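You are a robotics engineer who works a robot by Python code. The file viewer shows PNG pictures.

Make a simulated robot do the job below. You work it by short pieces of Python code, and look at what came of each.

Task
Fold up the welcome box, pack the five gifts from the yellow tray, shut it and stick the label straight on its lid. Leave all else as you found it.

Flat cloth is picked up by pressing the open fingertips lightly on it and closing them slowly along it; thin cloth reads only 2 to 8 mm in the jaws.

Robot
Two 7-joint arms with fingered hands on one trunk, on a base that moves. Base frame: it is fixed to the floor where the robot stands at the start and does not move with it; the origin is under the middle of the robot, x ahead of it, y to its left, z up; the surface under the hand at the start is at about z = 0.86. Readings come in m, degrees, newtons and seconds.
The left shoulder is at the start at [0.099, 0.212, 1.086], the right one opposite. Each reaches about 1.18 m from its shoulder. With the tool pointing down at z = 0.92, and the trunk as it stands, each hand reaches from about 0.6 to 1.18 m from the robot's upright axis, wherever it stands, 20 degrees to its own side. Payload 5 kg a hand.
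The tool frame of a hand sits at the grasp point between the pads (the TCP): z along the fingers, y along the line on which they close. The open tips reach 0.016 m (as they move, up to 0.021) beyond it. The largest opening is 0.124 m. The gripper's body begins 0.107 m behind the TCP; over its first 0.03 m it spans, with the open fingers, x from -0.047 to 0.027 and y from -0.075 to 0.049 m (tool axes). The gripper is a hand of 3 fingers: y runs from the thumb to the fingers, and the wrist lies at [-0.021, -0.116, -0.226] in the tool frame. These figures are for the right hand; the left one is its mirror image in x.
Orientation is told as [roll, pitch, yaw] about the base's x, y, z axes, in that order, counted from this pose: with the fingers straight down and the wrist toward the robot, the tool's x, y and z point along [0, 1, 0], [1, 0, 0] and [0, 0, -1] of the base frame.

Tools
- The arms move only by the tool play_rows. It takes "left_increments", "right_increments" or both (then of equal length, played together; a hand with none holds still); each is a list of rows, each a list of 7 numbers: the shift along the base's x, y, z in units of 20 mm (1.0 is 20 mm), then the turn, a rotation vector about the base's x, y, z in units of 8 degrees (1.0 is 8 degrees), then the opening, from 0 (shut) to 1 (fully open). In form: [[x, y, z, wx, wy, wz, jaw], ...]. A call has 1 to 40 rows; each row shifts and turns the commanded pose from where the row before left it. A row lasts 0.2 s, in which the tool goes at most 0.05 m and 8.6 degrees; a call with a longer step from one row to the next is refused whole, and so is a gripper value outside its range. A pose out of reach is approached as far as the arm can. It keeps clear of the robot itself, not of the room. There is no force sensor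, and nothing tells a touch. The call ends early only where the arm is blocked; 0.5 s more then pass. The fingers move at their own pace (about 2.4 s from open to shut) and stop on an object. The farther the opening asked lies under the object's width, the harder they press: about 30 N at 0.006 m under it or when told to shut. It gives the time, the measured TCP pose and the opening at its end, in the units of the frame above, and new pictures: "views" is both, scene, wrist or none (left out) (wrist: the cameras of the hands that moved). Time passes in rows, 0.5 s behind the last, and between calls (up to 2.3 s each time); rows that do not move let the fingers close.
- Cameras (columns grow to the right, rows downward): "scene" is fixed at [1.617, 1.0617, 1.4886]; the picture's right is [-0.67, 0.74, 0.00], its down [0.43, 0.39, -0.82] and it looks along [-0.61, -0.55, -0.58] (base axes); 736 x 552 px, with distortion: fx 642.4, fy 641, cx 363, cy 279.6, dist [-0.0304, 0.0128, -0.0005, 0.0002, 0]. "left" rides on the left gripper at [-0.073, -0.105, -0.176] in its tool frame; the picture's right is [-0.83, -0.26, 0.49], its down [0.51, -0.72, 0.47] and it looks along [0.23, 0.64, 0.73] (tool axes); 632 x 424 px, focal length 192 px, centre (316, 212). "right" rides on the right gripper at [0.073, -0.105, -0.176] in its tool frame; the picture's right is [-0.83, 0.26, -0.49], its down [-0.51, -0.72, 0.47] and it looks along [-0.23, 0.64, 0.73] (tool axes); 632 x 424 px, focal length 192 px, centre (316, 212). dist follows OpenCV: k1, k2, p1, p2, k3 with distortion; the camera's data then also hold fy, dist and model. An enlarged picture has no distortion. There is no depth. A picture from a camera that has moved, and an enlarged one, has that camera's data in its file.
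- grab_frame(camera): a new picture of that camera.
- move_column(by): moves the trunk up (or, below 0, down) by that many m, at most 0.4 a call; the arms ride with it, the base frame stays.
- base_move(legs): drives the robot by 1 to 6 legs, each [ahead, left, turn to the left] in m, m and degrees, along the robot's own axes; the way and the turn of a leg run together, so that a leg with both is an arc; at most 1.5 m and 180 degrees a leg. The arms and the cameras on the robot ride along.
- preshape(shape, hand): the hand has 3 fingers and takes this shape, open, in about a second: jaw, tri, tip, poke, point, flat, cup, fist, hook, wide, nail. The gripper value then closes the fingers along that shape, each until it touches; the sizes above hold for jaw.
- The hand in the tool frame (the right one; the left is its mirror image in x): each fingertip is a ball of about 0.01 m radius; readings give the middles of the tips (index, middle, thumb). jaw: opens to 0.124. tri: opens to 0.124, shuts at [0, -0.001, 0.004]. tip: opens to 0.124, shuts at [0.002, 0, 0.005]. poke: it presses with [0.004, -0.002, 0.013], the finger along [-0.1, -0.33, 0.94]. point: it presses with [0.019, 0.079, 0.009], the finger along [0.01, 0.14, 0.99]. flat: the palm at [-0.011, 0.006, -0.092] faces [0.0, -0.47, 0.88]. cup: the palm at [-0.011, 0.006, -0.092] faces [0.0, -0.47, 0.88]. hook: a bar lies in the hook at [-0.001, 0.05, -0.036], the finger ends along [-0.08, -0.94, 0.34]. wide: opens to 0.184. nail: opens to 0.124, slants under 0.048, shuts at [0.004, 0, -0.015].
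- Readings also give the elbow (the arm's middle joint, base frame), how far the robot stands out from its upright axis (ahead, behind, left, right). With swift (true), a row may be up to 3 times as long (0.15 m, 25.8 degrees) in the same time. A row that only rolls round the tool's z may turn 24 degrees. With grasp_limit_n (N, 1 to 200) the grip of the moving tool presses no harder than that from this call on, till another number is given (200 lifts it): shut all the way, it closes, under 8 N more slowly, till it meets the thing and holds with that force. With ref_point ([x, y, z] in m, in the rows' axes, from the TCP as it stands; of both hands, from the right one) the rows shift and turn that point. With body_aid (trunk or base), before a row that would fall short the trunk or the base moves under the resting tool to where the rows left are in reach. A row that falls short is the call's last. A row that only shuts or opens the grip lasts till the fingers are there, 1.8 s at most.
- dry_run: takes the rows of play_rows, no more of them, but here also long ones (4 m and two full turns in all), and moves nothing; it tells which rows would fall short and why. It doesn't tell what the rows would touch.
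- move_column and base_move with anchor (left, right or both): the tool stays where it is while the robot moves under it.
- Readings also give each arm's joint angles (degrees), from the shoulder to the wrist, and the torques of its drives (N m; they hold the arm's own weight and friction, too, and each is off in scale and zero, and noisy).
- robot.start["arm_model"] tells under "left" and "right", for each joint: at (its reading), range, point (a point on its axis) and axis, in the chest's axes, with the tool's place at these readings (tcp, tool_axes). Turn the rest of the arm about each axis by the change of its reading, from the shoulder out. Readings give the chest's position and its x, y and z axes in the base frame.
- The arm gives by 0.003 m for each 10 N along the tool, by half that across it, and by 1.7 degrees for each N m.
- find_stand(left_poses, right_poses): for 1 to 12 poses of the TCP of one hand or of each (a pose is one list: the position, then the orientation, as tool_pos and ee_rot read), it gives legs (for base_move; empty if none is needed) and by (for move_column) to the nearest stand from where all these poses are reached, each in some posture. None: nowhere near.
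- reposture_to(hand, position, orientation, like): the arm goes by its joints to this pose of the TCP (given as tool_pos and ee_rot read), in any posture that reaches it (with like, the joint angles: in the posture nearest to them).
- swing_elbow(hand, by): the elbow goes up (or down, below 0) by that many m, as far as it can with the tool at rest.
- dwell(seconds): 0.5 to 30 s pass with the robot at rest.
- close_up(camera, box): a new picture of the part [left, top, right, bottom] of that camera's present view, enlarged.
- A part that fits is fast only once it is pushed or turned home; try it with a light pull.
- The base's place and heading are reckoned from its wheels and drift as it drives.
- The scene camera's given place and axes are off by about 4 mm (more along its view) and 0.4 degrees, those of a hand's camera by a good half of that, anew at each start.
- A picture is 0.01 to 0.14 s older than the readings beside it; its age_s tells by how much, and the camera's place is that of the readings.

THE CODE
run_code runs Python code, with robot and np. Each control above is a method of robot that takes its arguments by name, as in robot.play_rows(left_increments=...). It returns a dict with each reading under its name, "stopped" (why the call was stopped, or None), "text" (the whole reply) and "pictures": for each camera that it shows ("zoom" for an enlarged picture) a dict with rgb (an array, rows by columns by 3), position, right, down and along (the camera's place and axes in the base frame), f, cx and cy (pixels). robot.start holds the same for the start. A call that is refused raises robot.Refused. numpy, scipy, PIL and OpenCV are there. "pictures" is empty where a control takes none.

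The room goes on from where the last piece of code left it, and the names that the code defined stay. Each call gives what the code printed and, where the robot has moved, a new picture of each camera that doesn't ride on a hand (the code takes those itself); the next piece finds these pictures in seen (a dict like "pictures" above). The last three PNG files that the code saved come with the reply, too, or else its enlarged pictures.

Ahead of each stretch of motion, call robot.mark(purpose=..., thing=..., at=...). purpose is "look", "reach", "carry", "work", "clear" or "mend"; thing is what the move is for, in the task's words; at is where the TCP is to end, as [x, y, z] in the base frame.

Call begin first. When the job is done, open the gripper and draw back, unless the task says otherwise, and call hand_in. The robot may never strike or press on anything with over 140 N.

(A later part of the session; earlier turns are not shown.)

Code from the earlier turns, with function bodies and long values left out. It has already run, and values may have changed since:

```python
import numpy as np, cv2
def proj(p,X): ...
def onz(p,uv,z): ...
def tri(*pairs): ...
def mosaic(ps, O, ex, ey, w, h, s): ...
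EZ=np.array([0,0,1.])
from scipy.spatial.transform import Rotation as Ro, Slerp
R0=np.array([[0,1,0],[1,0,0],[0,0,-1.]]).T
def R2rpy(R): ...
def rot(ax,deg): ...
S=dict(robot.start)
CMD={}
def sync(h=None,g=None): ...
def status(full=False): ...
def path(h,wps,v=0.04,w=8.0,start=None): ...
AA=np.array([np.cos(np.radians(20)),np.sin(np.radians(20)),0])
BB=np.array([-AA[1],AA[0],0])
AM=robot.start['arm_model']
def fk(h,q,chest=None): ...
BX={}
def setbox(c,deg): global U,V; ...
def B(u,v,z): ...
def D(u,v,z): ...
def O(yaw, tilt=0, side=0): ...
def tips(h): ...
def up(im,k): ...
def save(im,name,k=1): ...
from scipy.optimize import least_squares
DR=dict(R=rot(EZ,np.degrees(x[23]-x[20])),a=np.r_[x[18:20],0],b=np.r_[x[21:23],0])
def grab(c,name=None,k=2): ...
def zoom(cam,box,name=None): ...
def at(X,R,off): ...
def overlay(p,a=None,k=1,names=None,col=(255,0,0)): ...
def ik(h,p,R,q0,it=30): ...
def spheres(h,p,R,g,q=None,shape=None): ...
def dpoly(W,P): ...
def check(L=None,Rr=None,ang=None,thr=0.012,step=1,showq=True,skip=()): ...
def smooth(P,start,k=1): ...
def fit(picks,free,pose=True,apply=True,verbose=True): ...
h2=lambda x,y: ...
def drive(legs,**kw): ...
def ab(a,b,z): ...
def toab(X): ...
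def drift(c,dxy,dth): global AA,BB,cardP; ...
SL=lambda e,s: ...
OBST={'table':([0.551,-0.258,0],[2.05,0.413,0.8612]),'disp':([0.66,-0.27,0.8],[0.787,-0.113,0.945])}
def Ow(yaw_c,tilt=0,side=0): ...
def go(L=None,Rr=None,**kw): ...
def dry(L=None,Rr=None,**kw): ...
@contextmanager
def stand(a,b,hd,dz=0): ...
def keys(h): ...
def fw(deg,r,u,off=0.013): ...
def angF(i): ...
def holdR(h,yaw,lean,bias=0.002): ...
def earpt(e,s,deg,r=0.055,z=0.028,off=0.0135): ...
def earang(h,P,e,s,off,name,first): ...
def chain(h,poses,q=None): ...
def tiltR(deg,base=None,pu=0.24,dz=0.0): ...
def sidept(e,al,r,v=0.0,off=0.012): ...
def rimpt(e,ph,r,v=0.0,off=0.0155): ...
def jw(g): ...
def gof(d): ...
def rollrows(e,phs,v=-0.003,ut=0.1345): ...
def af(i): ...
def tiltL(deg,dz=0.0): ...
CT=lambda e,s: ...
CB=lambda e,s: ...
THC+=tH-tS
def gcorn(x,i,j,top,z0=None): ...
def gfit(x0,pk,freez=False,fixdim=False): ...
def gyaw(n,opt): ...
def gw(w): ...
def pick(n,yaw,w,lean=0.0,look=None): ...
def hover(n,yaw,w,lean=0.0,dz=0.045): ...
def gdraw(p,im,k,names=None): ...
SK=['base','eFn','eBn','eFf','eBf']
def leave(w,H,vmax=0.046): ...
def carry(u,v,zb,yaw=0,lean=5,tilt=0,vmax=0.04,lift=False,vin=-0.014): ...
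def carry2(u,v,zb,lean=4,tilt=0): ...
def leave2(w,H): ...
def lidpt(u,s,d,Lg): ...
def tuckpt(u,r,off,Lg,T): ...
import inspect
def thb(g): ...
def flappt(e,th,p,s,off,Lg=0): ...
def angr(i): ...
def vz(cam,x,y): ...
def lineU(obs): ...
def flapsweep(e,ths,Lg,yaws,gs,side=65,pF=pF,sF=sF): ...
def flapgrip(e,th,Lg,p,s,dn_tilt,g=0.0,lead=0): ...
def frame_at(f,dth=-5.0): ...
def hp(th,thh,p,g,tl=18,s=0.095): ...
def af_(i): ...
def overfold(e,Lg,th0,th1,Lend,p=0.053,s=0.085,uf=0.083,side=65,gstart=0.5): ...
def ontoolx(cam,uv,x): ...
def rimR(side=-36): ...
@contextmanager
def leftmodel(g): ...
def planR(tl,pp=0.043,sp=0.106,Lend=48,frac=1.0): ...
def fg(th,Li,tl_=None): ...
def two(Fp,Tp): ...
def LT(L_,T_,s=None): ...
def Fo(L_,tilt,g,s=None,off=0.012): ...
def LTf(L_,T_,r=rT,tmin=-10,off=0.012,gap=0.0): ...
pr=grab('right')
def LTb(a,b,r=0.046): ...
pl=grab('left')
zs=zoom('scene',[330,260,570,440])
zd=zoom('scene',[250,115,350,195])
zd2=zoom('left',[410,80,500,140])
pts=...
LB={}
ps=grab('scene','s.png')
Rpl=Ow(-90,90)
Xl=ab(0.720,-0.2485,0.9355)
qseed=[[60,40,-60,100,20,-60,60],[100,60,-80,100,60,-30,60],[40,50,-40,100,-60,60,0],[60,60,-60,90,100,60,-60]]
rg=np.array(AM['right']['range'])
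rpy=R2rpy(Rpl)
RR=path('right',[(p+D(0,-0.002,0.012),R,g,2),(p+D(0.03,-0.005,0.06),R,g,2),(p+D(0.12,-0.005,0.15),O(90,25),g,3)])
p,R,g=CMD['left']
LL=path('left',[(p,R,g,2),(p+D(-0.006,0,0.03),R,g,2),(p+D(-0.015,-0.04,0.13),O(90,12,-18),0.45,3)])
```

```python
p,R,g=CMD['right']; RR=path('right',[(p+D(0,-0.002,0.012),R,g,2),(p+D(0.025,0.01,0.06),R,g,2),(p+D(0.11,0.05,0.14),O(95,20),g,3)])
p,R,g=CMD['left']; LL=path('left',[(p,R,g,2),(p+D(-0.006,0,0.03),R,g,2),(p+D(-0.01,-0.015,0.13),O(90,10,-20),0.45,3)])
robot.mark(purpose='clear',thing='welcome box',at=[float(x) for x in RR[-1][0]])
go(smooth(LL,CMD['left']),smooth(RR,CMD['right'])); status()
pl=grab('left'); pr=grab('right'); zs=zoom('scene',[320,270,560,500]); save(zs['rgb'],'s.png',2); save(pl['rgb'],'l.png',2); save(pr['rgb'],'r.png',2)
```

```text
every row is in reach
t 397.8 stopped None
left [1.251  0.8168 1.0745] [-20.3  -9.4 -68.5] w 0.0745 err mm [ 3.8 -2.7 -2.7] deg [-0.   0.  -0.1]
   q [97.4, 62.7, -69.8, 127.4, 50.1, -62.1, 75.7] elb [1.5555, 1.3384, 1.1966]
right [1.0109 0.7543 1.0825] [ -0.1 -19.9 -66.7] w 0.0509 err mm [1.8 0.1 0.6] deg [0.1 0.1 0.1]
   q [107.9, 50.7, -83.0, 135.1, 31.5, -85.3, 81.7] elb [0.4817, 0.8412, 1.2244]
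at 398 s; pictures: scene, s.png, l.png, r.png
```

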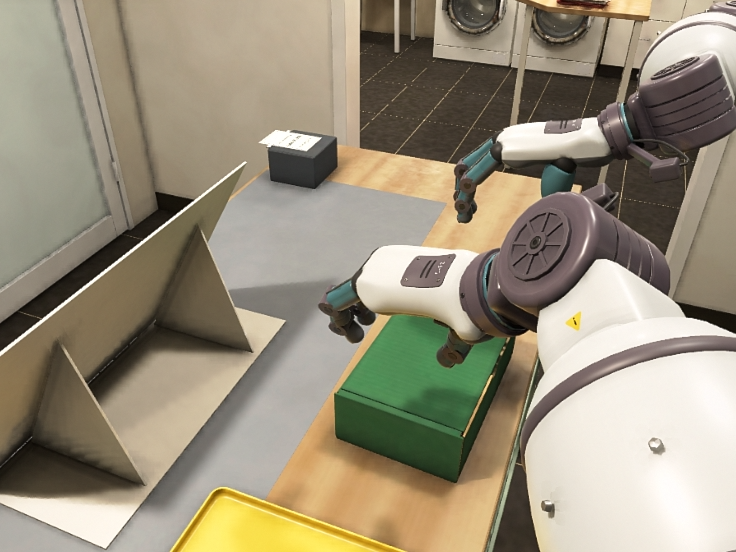

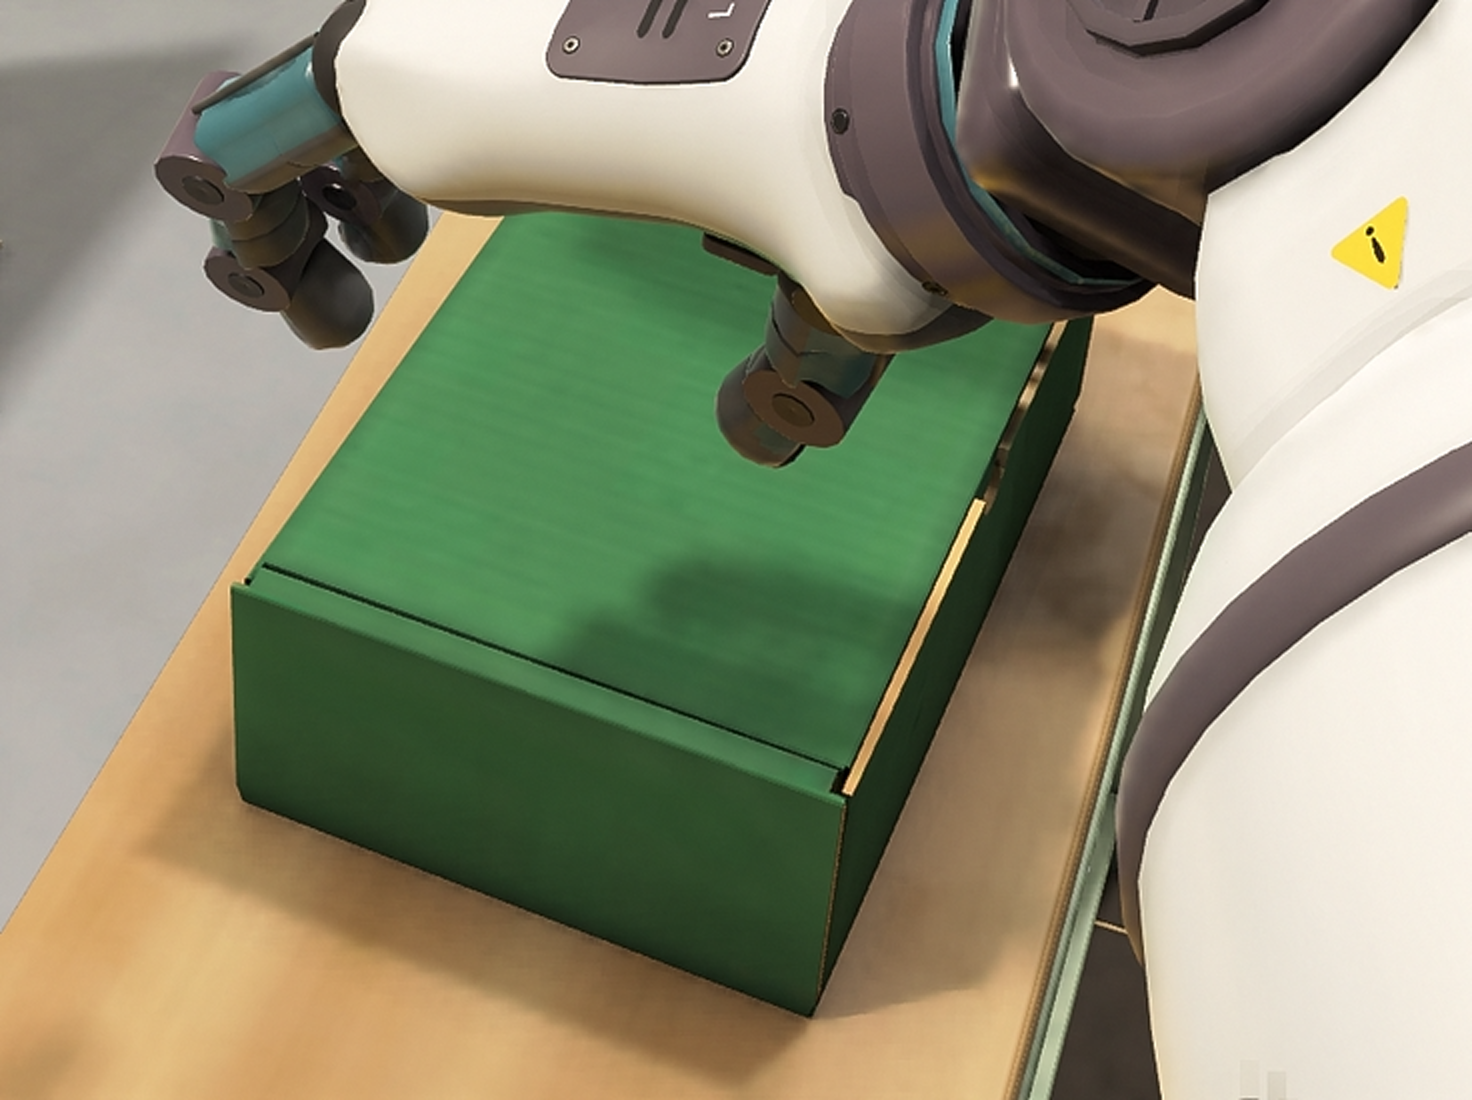

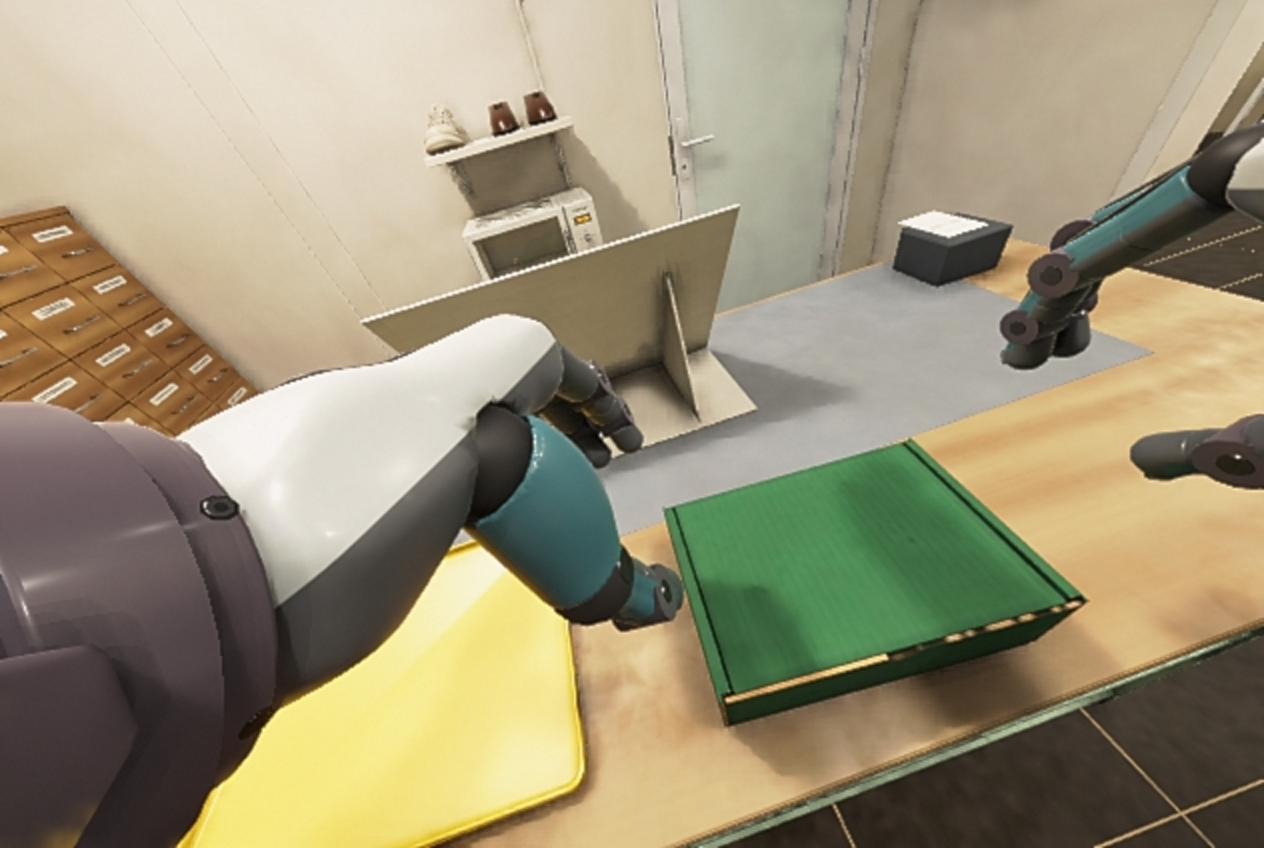

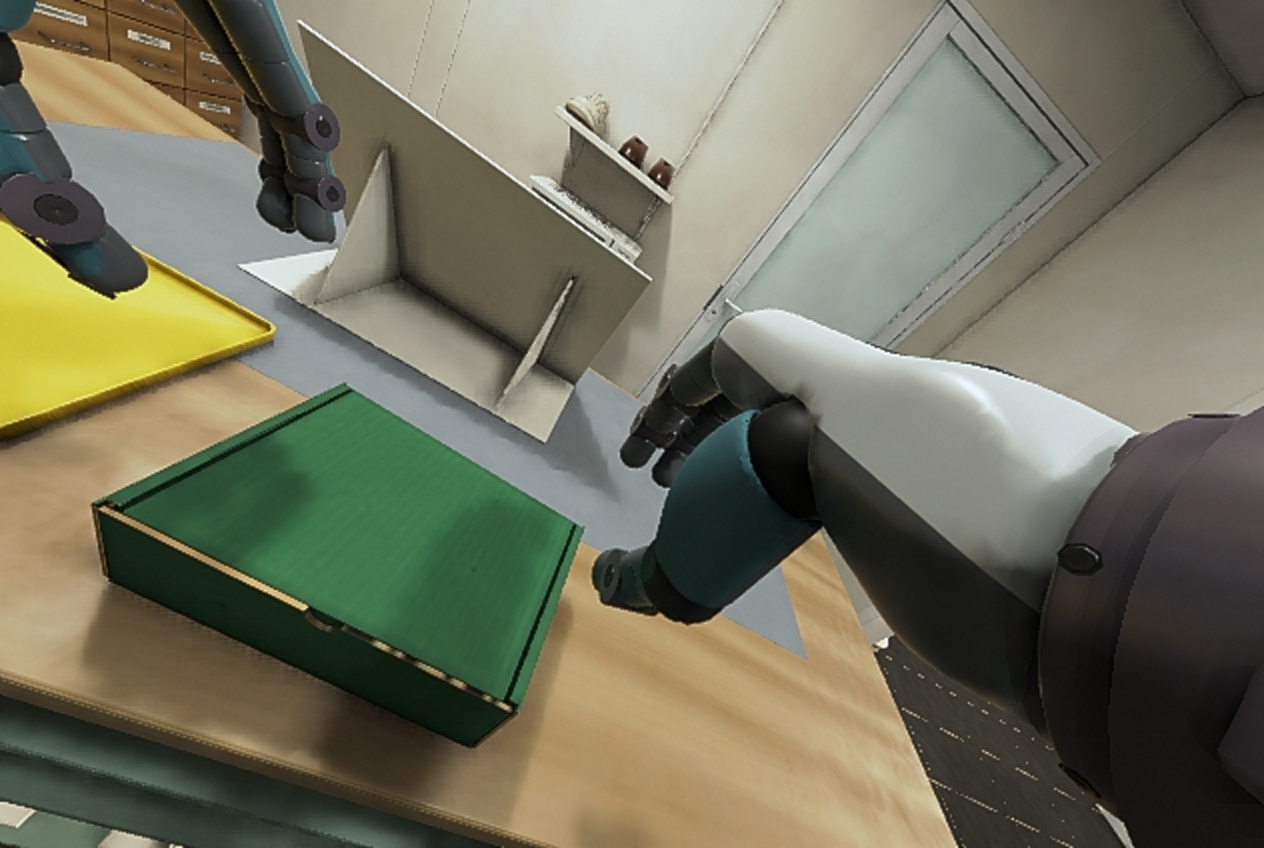

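```python
fit([(zs,CB(-1,-1),0,h2(812,1017)),(zs,CT(-1,-1),0,h2(845,800)),(zs,CT(-1,1),0,h2(231,586)),(zs,CB(-1,1),0,h2(241,800)),
     (pl,CT(-1,1),0,h2(664,508)),(pl,CT(1,1),0,h2(910,439)),(pl,CT(1,-1),0,h2(1087,600)),(pl,CT(-1,-1),0,h2(722,699)),(pl,CB(-1,-1),0,h2(727,726)),
     (pr,CT(-1,1),0,h2(345,383)),(pr,CT(1,1),0,h2(584,528)),(pr,CT(1,-1),0,h2(517,712)),(pr,CT(-1,-1),0,h2(93,504)),(pr,CB(1,-1),0,h2(473,747)),(pr,CB(-1,-1),0,h2(108,579))],[])
BOXAB=(toab(BX['c']).copy(),BX['th']-THC); print(BOXAB)
SHUT_ref=zs['rgb'].copy()
x,y,hd=S['robot x, y, heading']; M=rot(EZ,-hd); d=M@(ab(0.76,0.99,0)-np.array([x,y,0])); turn=float(THC+180-hd)
legs=[[float(d[0]),float(d[1]),0.0],[0.0,float(-np.radians(turn)*0.64),turn],[0.0,-0.37,0.0]]; print(legs)
robot.mark(purpose='reach',thing='label',at=[float(x) for x in Xl])
f,dth=drive(legs); status()
```

```text
dxy,dth [-1.3  0.8  0.2] {} res mm [-1.3  2.3 -1.8  0.4 -0.5 -1.1 -1.2  0.9 -1.8  1.2  0.5 -0.   1.6  1.7 -1.4  4.7 -0.6  4.7  1.9 -1.9  3.1 -2.5  2.9 -1.3  2.1 -1.9  0.2  1.5  2.   1.4]
(array([1.2712, 0.2933, 0.8602]), np.float64(-4.092368426326033))
[[0.009189817609360934, -0.5237418649669042, 0.0], [0.0, -1.0171076894811921, 91.05621549621091], [0.0, -0.37, 0.0]]
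base [0.111, 0.0023, 18.4] a,b 0.10346160685923429 -0.04027388615598498 None
t 415.3 stopped None
left [0.7139 0.3656 1.0749] [-20.3  -9.3  19.3] w 0.0831 err mm [-5.5 13.8 -2.3] deg [-0.   0.1  0.7]
   q [97.4, 62.7, -69.8, 127.3, 50.2, -62.1, 75.6] elb [0.2033, 0.6876, 1.197]
right [0.7682 0.1218 1.0813] [ -0.2 -20.   21.2] w 0.0509 err mm [-3.9 11.3 -0.6] deg [-0.2 -0.1  1. ]
   q [107.8, 50.7, -83.0, 135.1, 31.3, -85.3, 81.7] elb [0.6598, -0.4034, 1.2236]
at 415 s; pictures: scene
```

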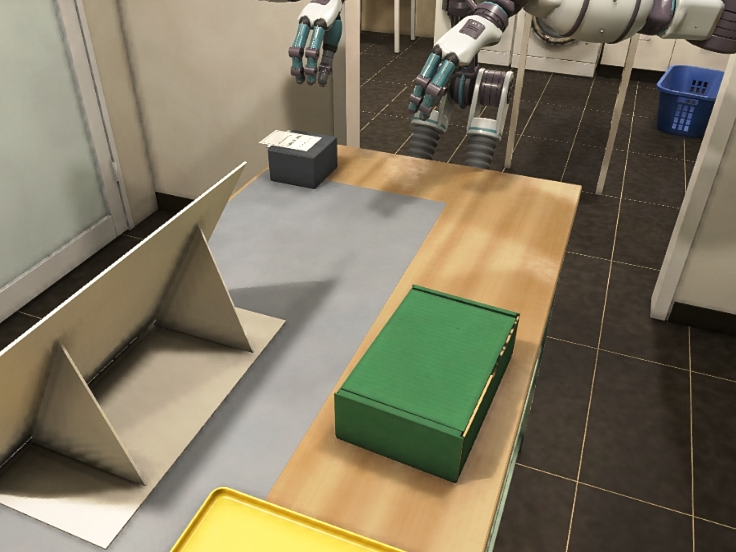

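```python
for h in('left','right'):
    g=CMD[h][2]; sync(h); CMD[h][2]=g
pl=grab('left'); pr=grab('right')
def drawLB(p,k=2):
    im=overlay(p,None,k,['Sn','Sf','L'])
    W=np.array([LB[n] for n in('free+a','free-a','top-a','top+a')]); uv=(proj(p,W)+.5)*k-.5
    if np.abs(uv).max()<6000: cv2.polylines(im,[np.round(uv*16).astype(np.int32)],True,(255,0,0),1,cv2.LINE_AA,4)
    return im
save(drawLB(pl),'l.png'); save(drawLB(pr),'r.png')
```

```text
at 415 s; pictures: l.png, r.png
```

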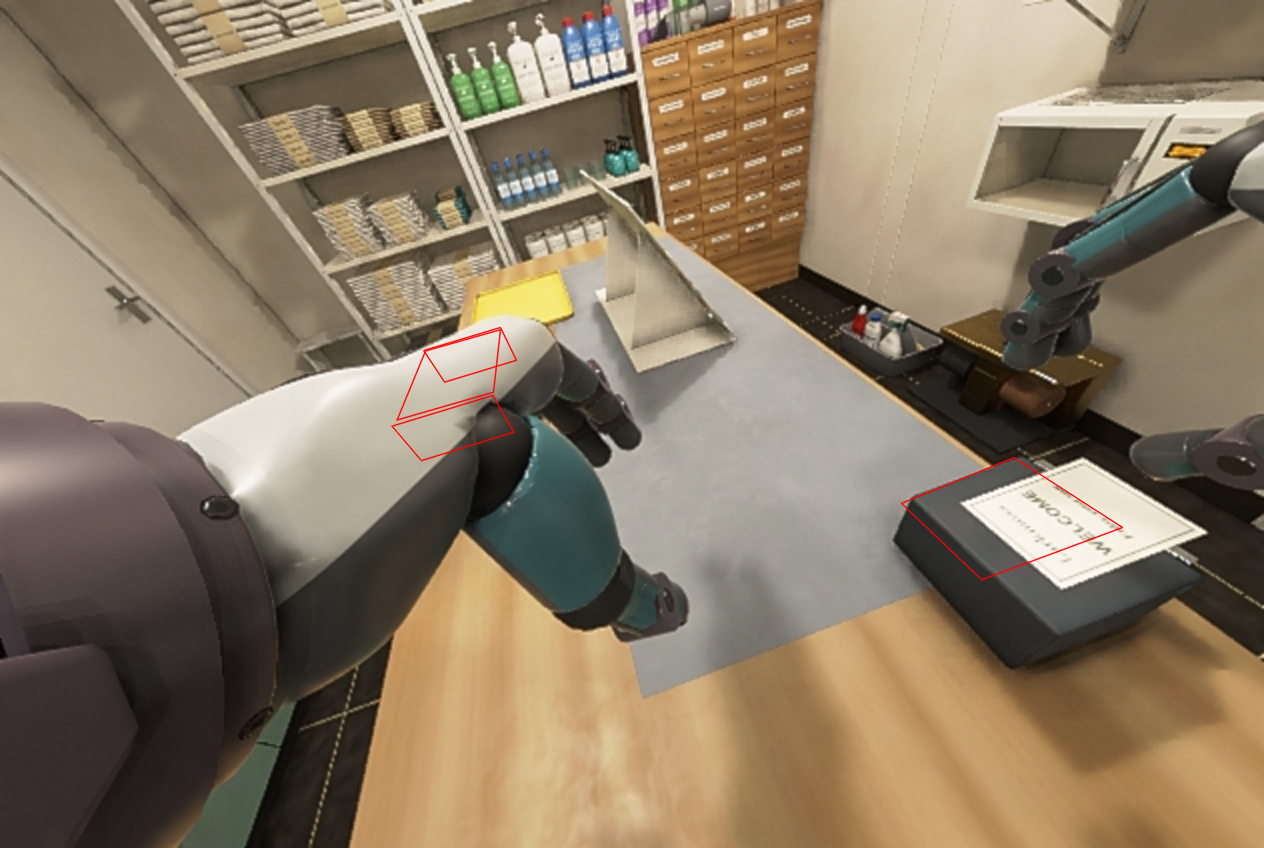

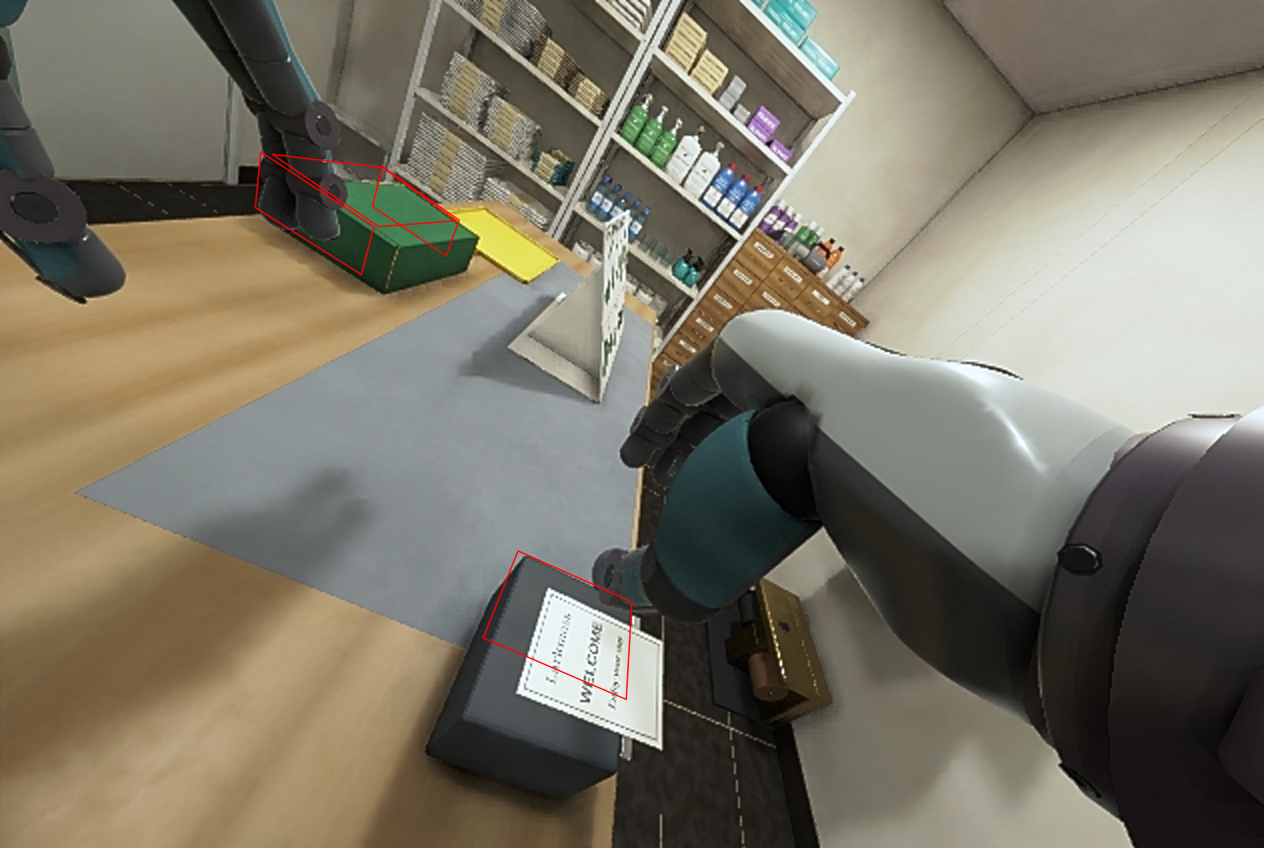

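```python
zl=zoom('left',[465,215,615,315]); save(zl['rgb'],'l.png',2)
zr=zoom('right',[220,275,385,390]); save(zr['rgb'],'r.png',2)
```

```text
at 415 s; pictures: l.png, r.png
```

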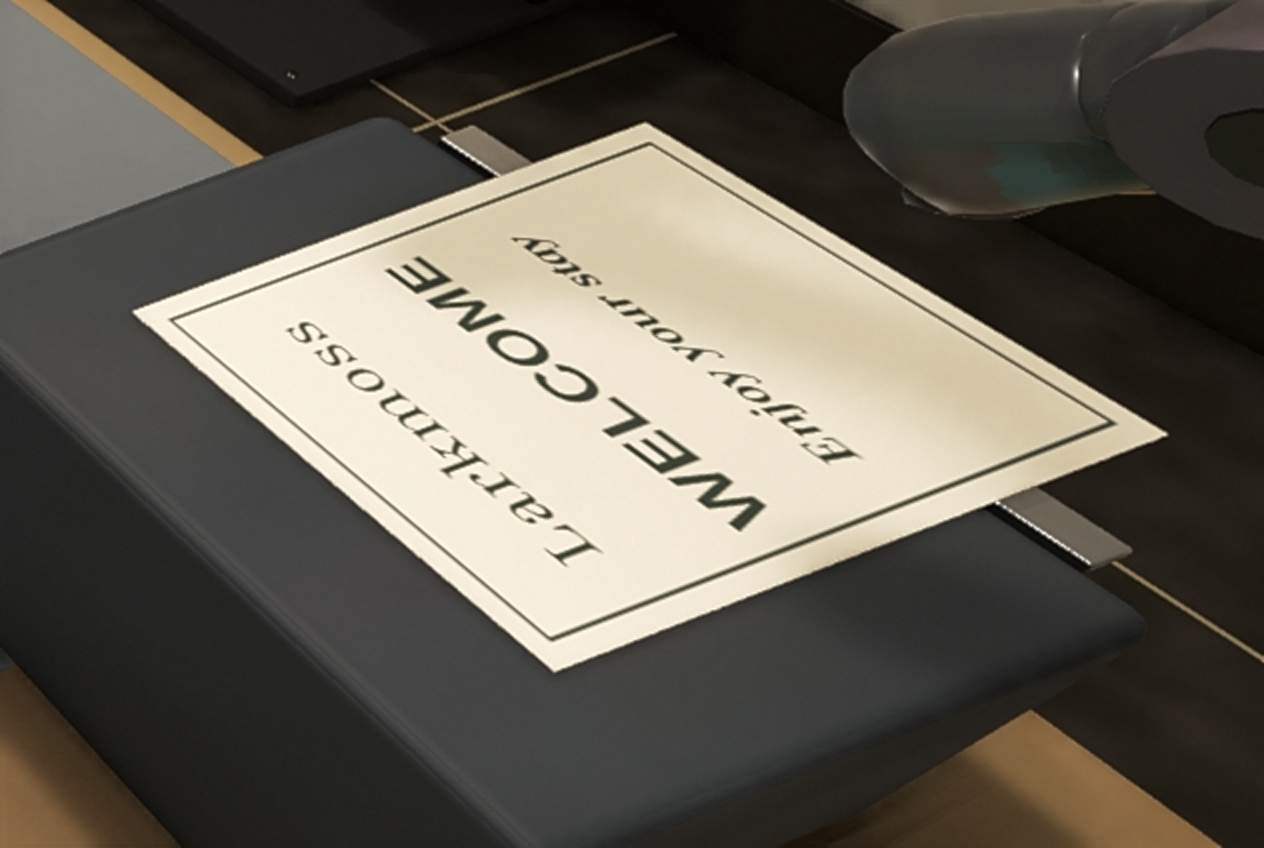

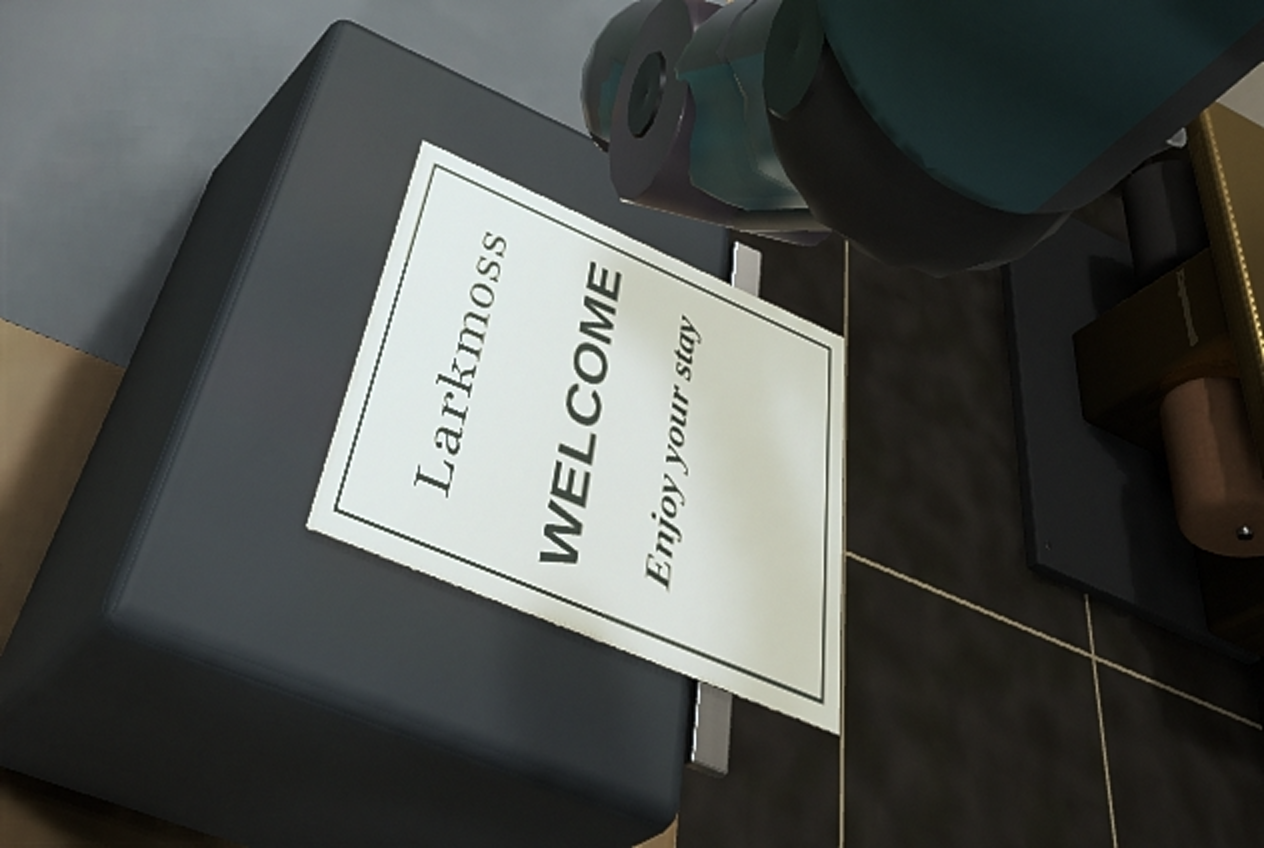

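```python
P2={'free+a':((644,122),(844,337)),'free-a':((1168,435),(839,735)),'top-a':((555,673),(306,526)),'top+a':((133,312),(422,140)),'bar+a out':((470,126),(761,250)),'bar-a out':((1131,549),(727,772))}
LN={}
for k,(a,b) in P2.items():
    X,e=tri((zl,h2(*a)),(zr,h2(*b))); LN[k]=X; print(k,X.round(4),e)
print('sizes',[round(np.linalg.norm(LN[a]-LN[b]),4) for a,b in(('free+a','free-a'),('top+a','top-a'),('free+a','top+a'),('free-a','top-a'))])
old=dict(LB); oldbox=(BX['c'].copy(),BX['th']); cardc=ab(1.203,0.037,0.864)
obs=[(zl,old[k],h2(*P2[k][0])) for k in('free+a','free-a','top-a','top+a')]+[(zr,old[k],h2(*P2[k][1])) for k in('free+a','free-a','top-a','top+a')]
obs+=[(pl,cardc,h2(638,372)),(pr,cardc,h2(508,347)),(pr,B(*CB(1,1)),h2(385,293)),(pr,B(*CT(-1,1)),h2(478,238)),(pr,B(*CT(1,1)),h2(398,246))]
c0=np.mean([old[k] for k in('free+a','free-a','top-a','top+a')],0); c0[2]=0
def rs(x): 
    M=rot(EZ,x[2]); return np.concatenate([(proj(p,c0+np.r_[x[:2],0]+M@(X-c0))-uv)/p['f']*((X-p['position'])@p['along'])*1000 for p,X,uv in obs])
s=least_squares(rs,[0,0,0.]); print(s.x,s.fun.round(1))
e1=(LN['top+a']+LN['top-a']-LN['free+a']-LN['free-a']); e1/=np.linalg.norm(e1); e2=(LN['top+a']+LN['free+a']-LN['top-a']-LN['free-a']); e2/=np.linalg.norm(e2)
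print('label dir',np.degrees(np.arctan2(e1[1],e1[0])),e1,np.degrees(np.arctan2(e2[1],e2[0])),e2,'expected',THC+270+s.x[2])
```

```text
free+a [0.8424 0.0198 0.9417] [0.0014, 0.0014]
free-a [ 0.7716 -0.0064  0.9423] [0.0013, 0.0013]
top-a [0.7323 0.0983 0.9418] [0.0011, 0.0011]
top+a [0.8026 0.1248 0.9415] [0.0013, 0.0013]
bar+a out [0.8452 0.0463 0.9404] [0.0012, 0.0012]
bar-a out [0.7526 0.0119 0.9415] [0.0012, 0.0012]
sizes [np.float64(0.0755), np.float64(0.0752), np.float64(0.1123), np.float64(0.1119)]
[-0.0074 -0.0426 -1.1831] [-2.6  1.9  0.1  2.5 -3.7 -0.6 -0.4  2.6  1.9  0.6  2.8  2.6  2.9 -1.6  2.1  2.3 -2.8  2.9  0.9 -0.1 -2.   3.1  4.5 -4.8  0.2  0. ]
label dir 110.64031241147077 [-0.3525  0.9358 -0.0031] 20.46352808940458 [ 0.9369  0.3496 -0.0062] expected 111.27308109829303
at 415 s; pictures: none, as the robot has not moved
```

```python
X,e=tri((pl,h2(644,698)),(pr,h2(76,492))); print('mat corner',X,e)
dx=s.x.copy(); Md=rot(EZ,dx[2]); fd=lambda X:c0+np.r_[dx[:2],0]+Md@(X-c0)
drift(c0,dx[:2],dx[2]); THC+=dx[2]; LB={k:fd(v) for k,v in LB.items()}; setbox(fd(BX['c']),BX['th']+dx[2])
print('robot ab',toab(np.r_[S['robot x, y, heading'][:2],0]),S['robot x, y, heading'][2]-THC-180)
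zL=0.9375
for k in('free+a','free-a','top-a','top+a','bar+a out','bar-a out'):
    print(k,toab(onz(zl,h2(*P2[k][0]),zL)).round(4),toab(onz(zr,h2(*P2[k][1]),zL)).round(4),toab(onz(grab('scene') if False else zr,h2(*P2[k][1]),0.9417)).round(4))
Cn={k:onz(zr,h2(*P2[k][1]),zL) for k in P2}
Fm=(Cn['free+a']+Cn['free-a'])/2; Tm=(Cn['top+a']+Cn['top-a'])/2; eL=(Tm-Fm)/np.linalg.norm(Tm-Fm); yawL=np.degrees(np.arctan2(eL[1],eL[0])); print(yawL,np.linalg.norm(Tm-Fm),(Cn['bar-a out']-Fm)@eL,(Cn['bar+a out']-Fm)@eL)
def OL(dyaw=0,tilt=90): return rot(EZ,yawL+dyaw)@rot([0,1,0],-tilt)@R0
Rpl=OL(); print(Rpl[:,2],Rpl[:,1])
pinch=at(Fm+eL*0.0095,Rpl,[-0.002,-0.001,0.004])
p,R,g=CMD['right']; Rm=Slerp([0,1],Ro.from_matrix([R,Rpl]))
pre=pinch-eL*0.045
RR=smooth(path('right',[(ab(0.745,-0.27,1.06),Rm(0.4).as_matrix(),0.4),(ab(0.73,-0.33,0.985),Rm(0.82).as_matrix(),0.36),(pre,Rpl,0.33)]),CMD['right'])
RI=path('right',[(pinch,Rpl,0.3,3)],start=RR[-1])
OBST['disp']=([0.658,-0.232,0.8],[0.783,-0.11,0.94])
with leftmodel(0.66): check(None,RR+RI+path('right',[(pinch-eL*0.08+EZ*0.05,Rpl,0.0)],start=RI[-1]),thr=0.02,skip=SK)
dry(None,RR+RI+path('right',[(pinch-eL*0.08+EZ*0.05,Rpl,0.0)],start=RI[-1]))
```

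```text
mat corner [0.6705 0.394  0.8679] [0.0014, 0.0014]
robot ab [0.0673 0.0013 0.    ] -2.873081098293028
free+a [ 0.7583 -0.2544  0.9375] [ 0.7566 -0.2495  0.9375] [ 0.7537 -0.2465  0.9417]
free-a [ 0.6816 -0.2535  0.9375] [ 0.6804 -0.2489  0.9375] [ 0.6787 -0.2458  0.9417]
top-a [ 0.6828 -0.1389  0.9375] [ 0.6819 -0.1353  0.9375] [ 0.6801 -0.134   0.9417]
top+a [ 0.7592 -0.1398  0.9375] [ 0.7576 -0.1359  0.9375] [ 0.7547 -0.1346  0.9417]
bar+a out [ 0.7699 -0.2285  0.9375] [ 0.7683 -0.2249  0.9375] [ 0.7652 -0.2222  0.9417]
bar-a out [ 0.6702 -0.228   0.9375] [ 0.669  -0.2241  0.9375] [ 0.6675 -0.2215  0.9417]
110.65399886327634 0.11358905007160966 0.024534966522468744 0.02482733808470865
[-0.3527  0.9357 -0.    ] [-0.  0.  1.]
('right', 'disp') rows 16-17 min -2 mm at 17 th2 ['th2']
right 21 q [ 48.  34. -11.  69. -17.  94.  92.] elbowB [0.9157 0.8474 0.0482]
every row is in reach
at 415 s; pictures: scene
```

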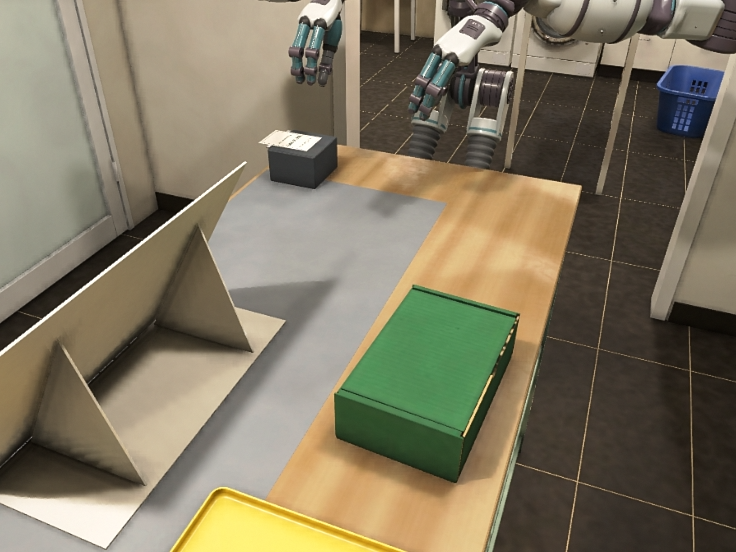

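```python
zL=0.9365; Cn={k:(onz(zr,h2(*P2[k][1]),zL)+onz(zl,h2(*P2[k][0]),zL))/2 for k in P2}
Fm=(Cn['free+a']+Cn['free-a'])/2; Tm=(Cn['top+a']+Cn['top-a'])/2; eL=(Tm-Fm)/np.linalg.norm(Tm-Fm); yawL=np.degrees(np.arctan2(eL[1],eL[0])); Rpl=OL()
pinch=at(Fm+eL*0.010,Rpl,[-0.002,-0.001,0.004]); pre=pinch-eL*0.04
RR=smooth(path('right',[(ab(0.745,-0.275,1.06),Rm(0.4).as_matrix(),0.4),(ab(0.73,-0.335,0.975),Rm(0.84).as_matrix(),0.36),(pre,Rpl,0.33)]),CMD['right'])
LP=np.array([Cn[n] for n in('free+a','free-a','top-a','top+a')])
dd=[]
for p,R,g in RR:
    nm,W,r=spheres('right',p,R,g); dd.append(round((dpoly(W,LP)-r).min()*1000))
print(dd)
if min(dd)>15:
    robot.mark(purpose='reach',thing='label',at=[float(x) for x in pinch])
    go(None,RR); status(True); print(toab(tips('right')))
    zs=zoom('scene',[190,100,330,205]); im=up(zs['rgb'],2)
    for t in tips('right'):
        uv=(proj(zs,t)+.5)*2-.5; cv2.circle(im,(int(uv[0]),int(uv[1])),3,(255,0,0),-1)
    save(im,'s.png')
    zl2=zoom('left',[465,215,632,327]); im=up(zl2['rgb'],2)
    for t in tips('right'):
        uv=(proj(zl2,t)+.5)*2-.5; cv2.circle(im,(int(uv[0]),int(uv[1])),3,(255,0,0),-1)
    save(im,'l.png')
    pr=grab('right'); im=up(pr['rgb'],2); uv=(proj(pr,LP)+.5)*2-.5; cv2.polylines(im,[np.round(uv*16).astype(np.int32)],True,(255,0,0),1,cv2.LINE_AA,4); save(im,'r.png')
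```

```text
[114, 108, 103, 97, 92, 87, 79, 71, 66, 65, 68, 67, 56, 41, 32]
every row is in reach
t 419.9 stopped None
left [0.7135 0.3645 1.0753] [-20.3  -9.3  19.3] w 0.0831 err mm [-0.4 -1.1  0.4] deg [0. 0. 0.]
   q [97.4, 62.7, -69.8, 127.3, 50.2, -62.1, 75.6] elb [0.2033, 0.6876, 1.197]
   tips [[-0.0078, 0.0506, 0.0039], [0.0152, 0.0515, 0.0044], [0.0, -0.0522, 0.0043]] tq [32.5, 8.9, 21.44, 5.49, -0.69, 1.03, -0.15]
right [ 0.8192 -0.033   0.9359] [ 62.4 -89.7  48.6] w 0.0413 err mm [-1.9 -2.9 -1.6] deg [-0.2  0.2  0.3]
   q [48.6, 34.6, -20.5, 66.0, -14.1, 94.8, 84.2] elb [0.5081, -0.3665, 0.9047]
   tips [[0.0071, 0.0295, 0.0054], [-0.0155, 0.0306, 0.0057], [0.0, -0.0306, 0.0041]] tq [19.02, 26.64, 11.58, 11.88, 1.04, -0.8, 0.02]
[[ 0.7075 -0.283   0.9654]
 [ 0.7301 -0.2828  0.9664]
 [ 0.7144 -0.2845  0.9053]]
at 420 s; pictures: scene, s.png, l.png, r.png
```

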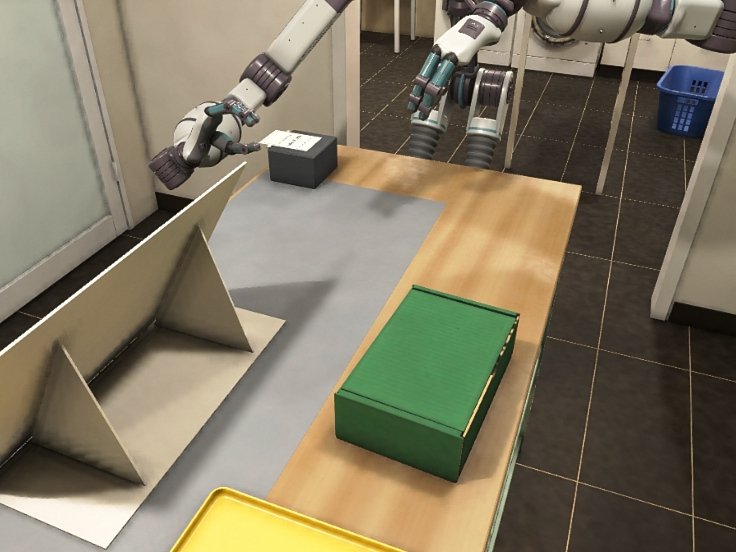

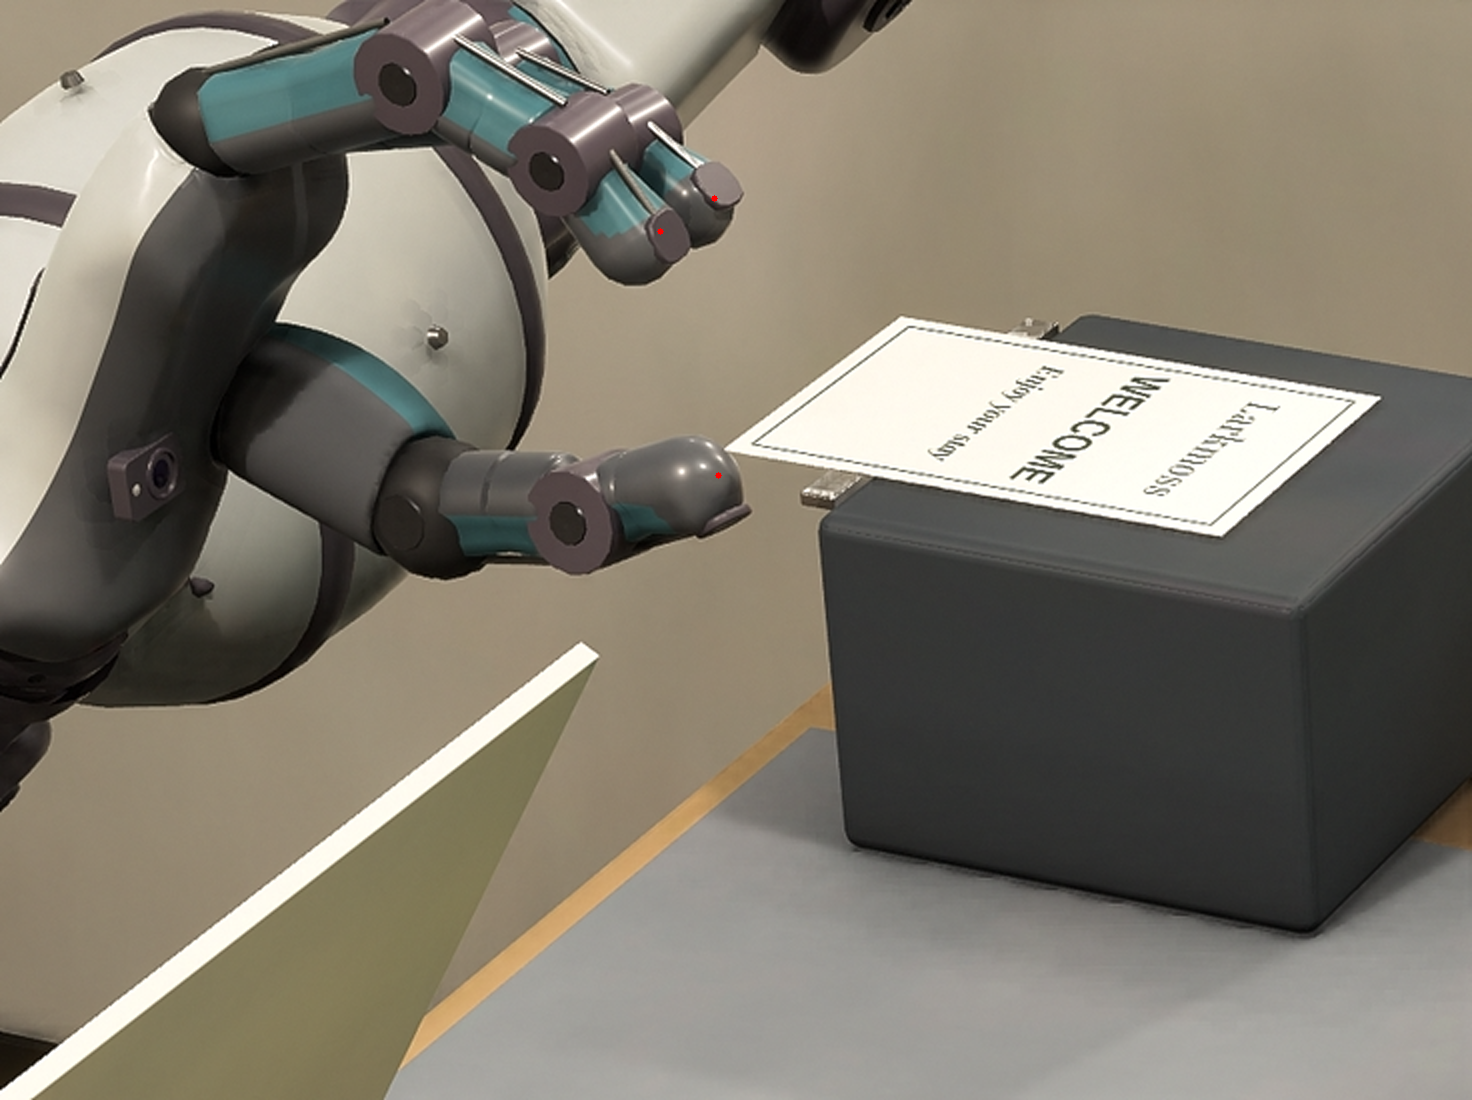

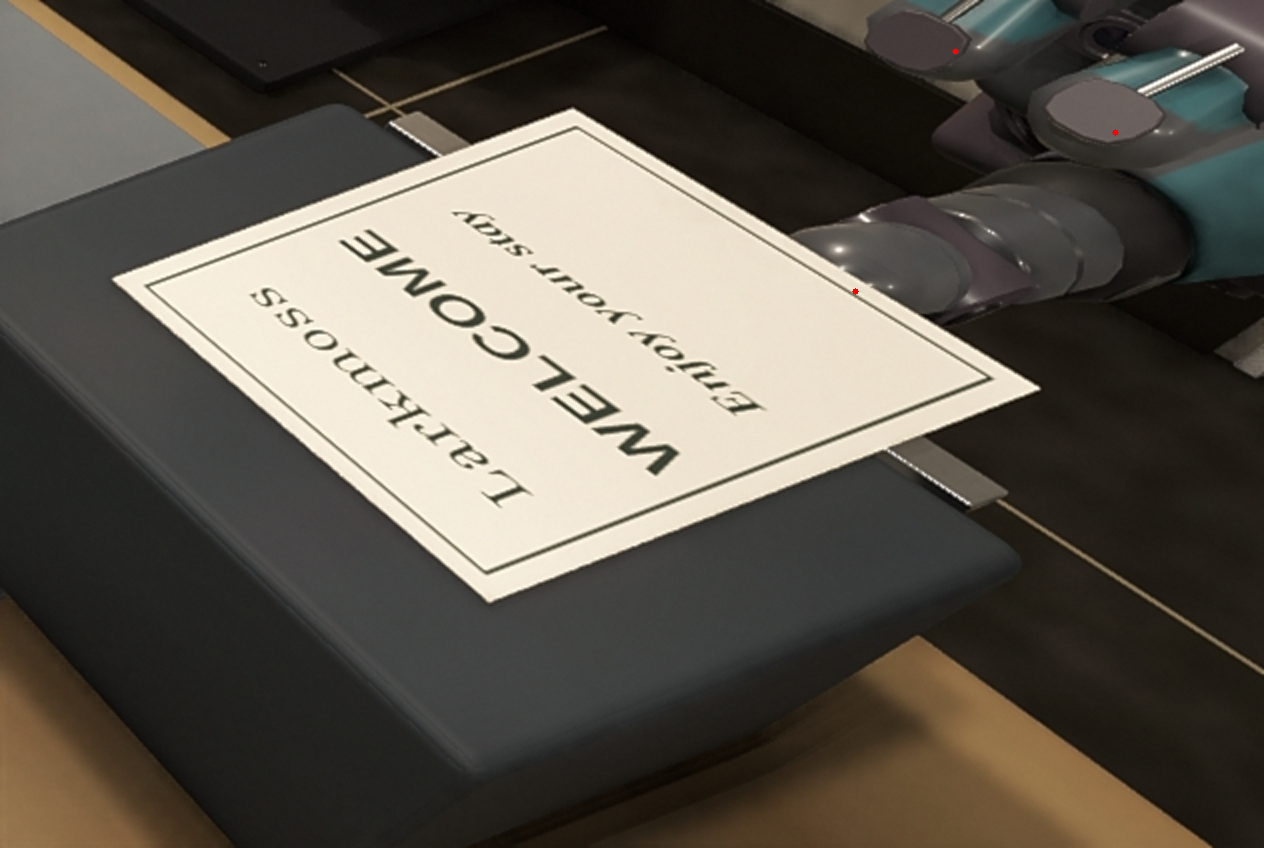

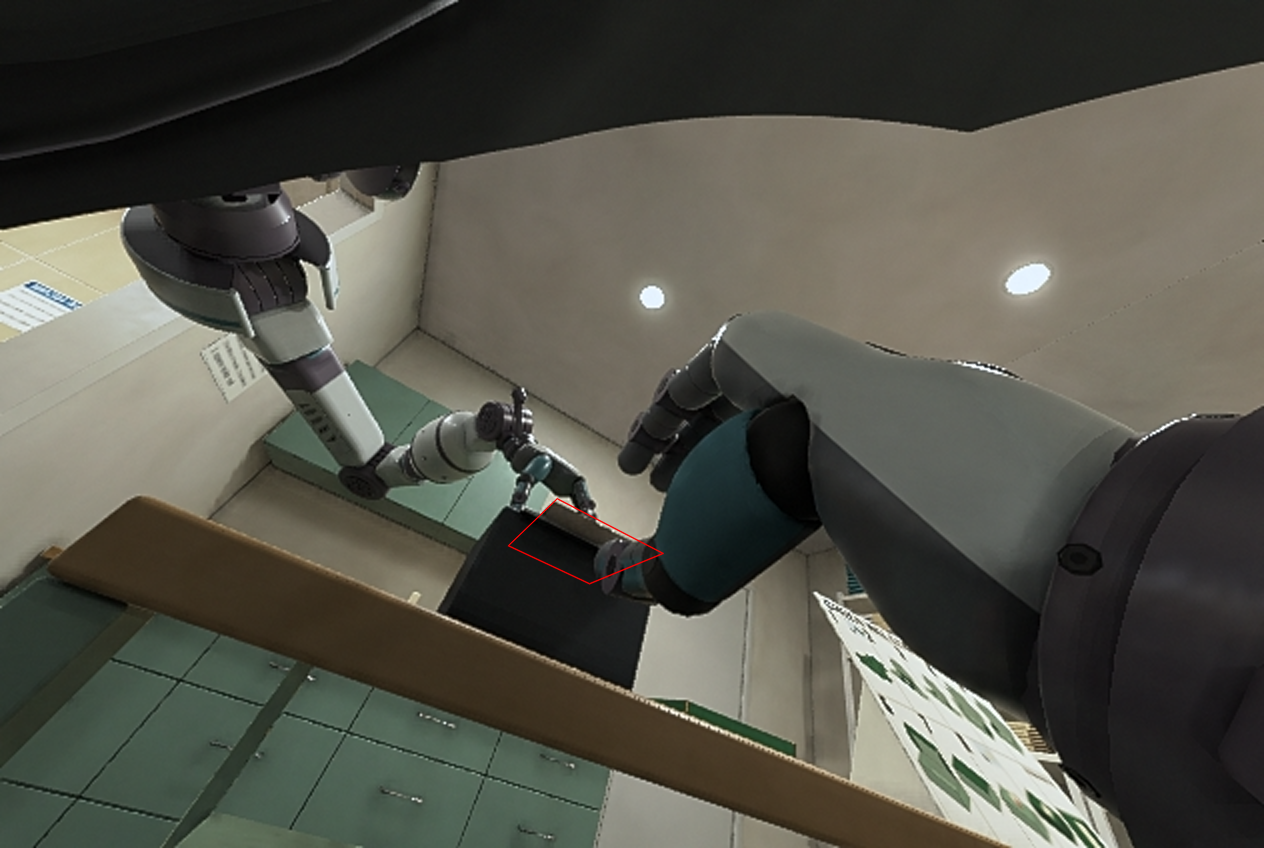

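```python
zr2=zoom('right',[245,235,345,302]); im=cv2.convertScaleAbs(up(zr2['rgb'],2),alpha=2.0); uv=(proj(zr2,LP)+.5)*2-.5; cv2.polylines(im,[np.round(uv*16).astype(np.int32)],True,(255,0,0),1,cv2.LINE_AA,4); save(im,'r.png')
zc=zoom('right',[400,290,600,424]); save(zc['rgb'],'c.png',2)
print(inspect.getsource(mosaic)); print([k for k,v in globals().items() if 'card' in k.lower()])
import os; print(sorted(f for f in os.listdir('.') if f.endswith('.png')))
```

```text
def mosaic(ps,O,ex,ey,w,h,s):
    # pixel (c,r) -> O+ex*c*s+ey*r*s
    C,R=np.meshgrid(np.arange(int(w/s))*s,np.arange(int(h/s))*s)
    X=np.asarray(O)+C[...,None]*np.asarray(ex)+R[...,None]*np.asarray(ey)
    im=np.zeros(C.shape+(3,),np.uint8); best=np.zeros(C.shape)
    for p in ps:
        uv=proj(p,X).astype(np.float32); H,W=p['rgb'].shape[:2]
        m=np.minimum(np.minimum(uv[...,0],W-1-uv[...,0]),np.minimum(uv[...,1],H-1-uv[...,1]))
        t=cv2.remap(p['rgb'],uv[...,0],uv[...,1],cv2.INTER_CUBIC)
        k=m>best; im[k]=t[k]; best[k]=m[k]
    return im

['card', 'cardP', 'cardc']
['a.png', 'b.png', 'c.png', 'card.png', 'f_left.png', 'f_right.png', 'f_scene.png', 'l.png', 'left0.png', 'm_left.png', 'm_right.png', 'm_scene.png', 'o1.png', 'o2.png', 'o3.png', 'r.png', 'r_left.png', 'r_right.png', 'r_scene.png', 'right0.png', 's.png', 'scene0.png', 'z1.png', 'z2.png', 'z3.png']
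at 420 s; pictures: r.png, c.png
```

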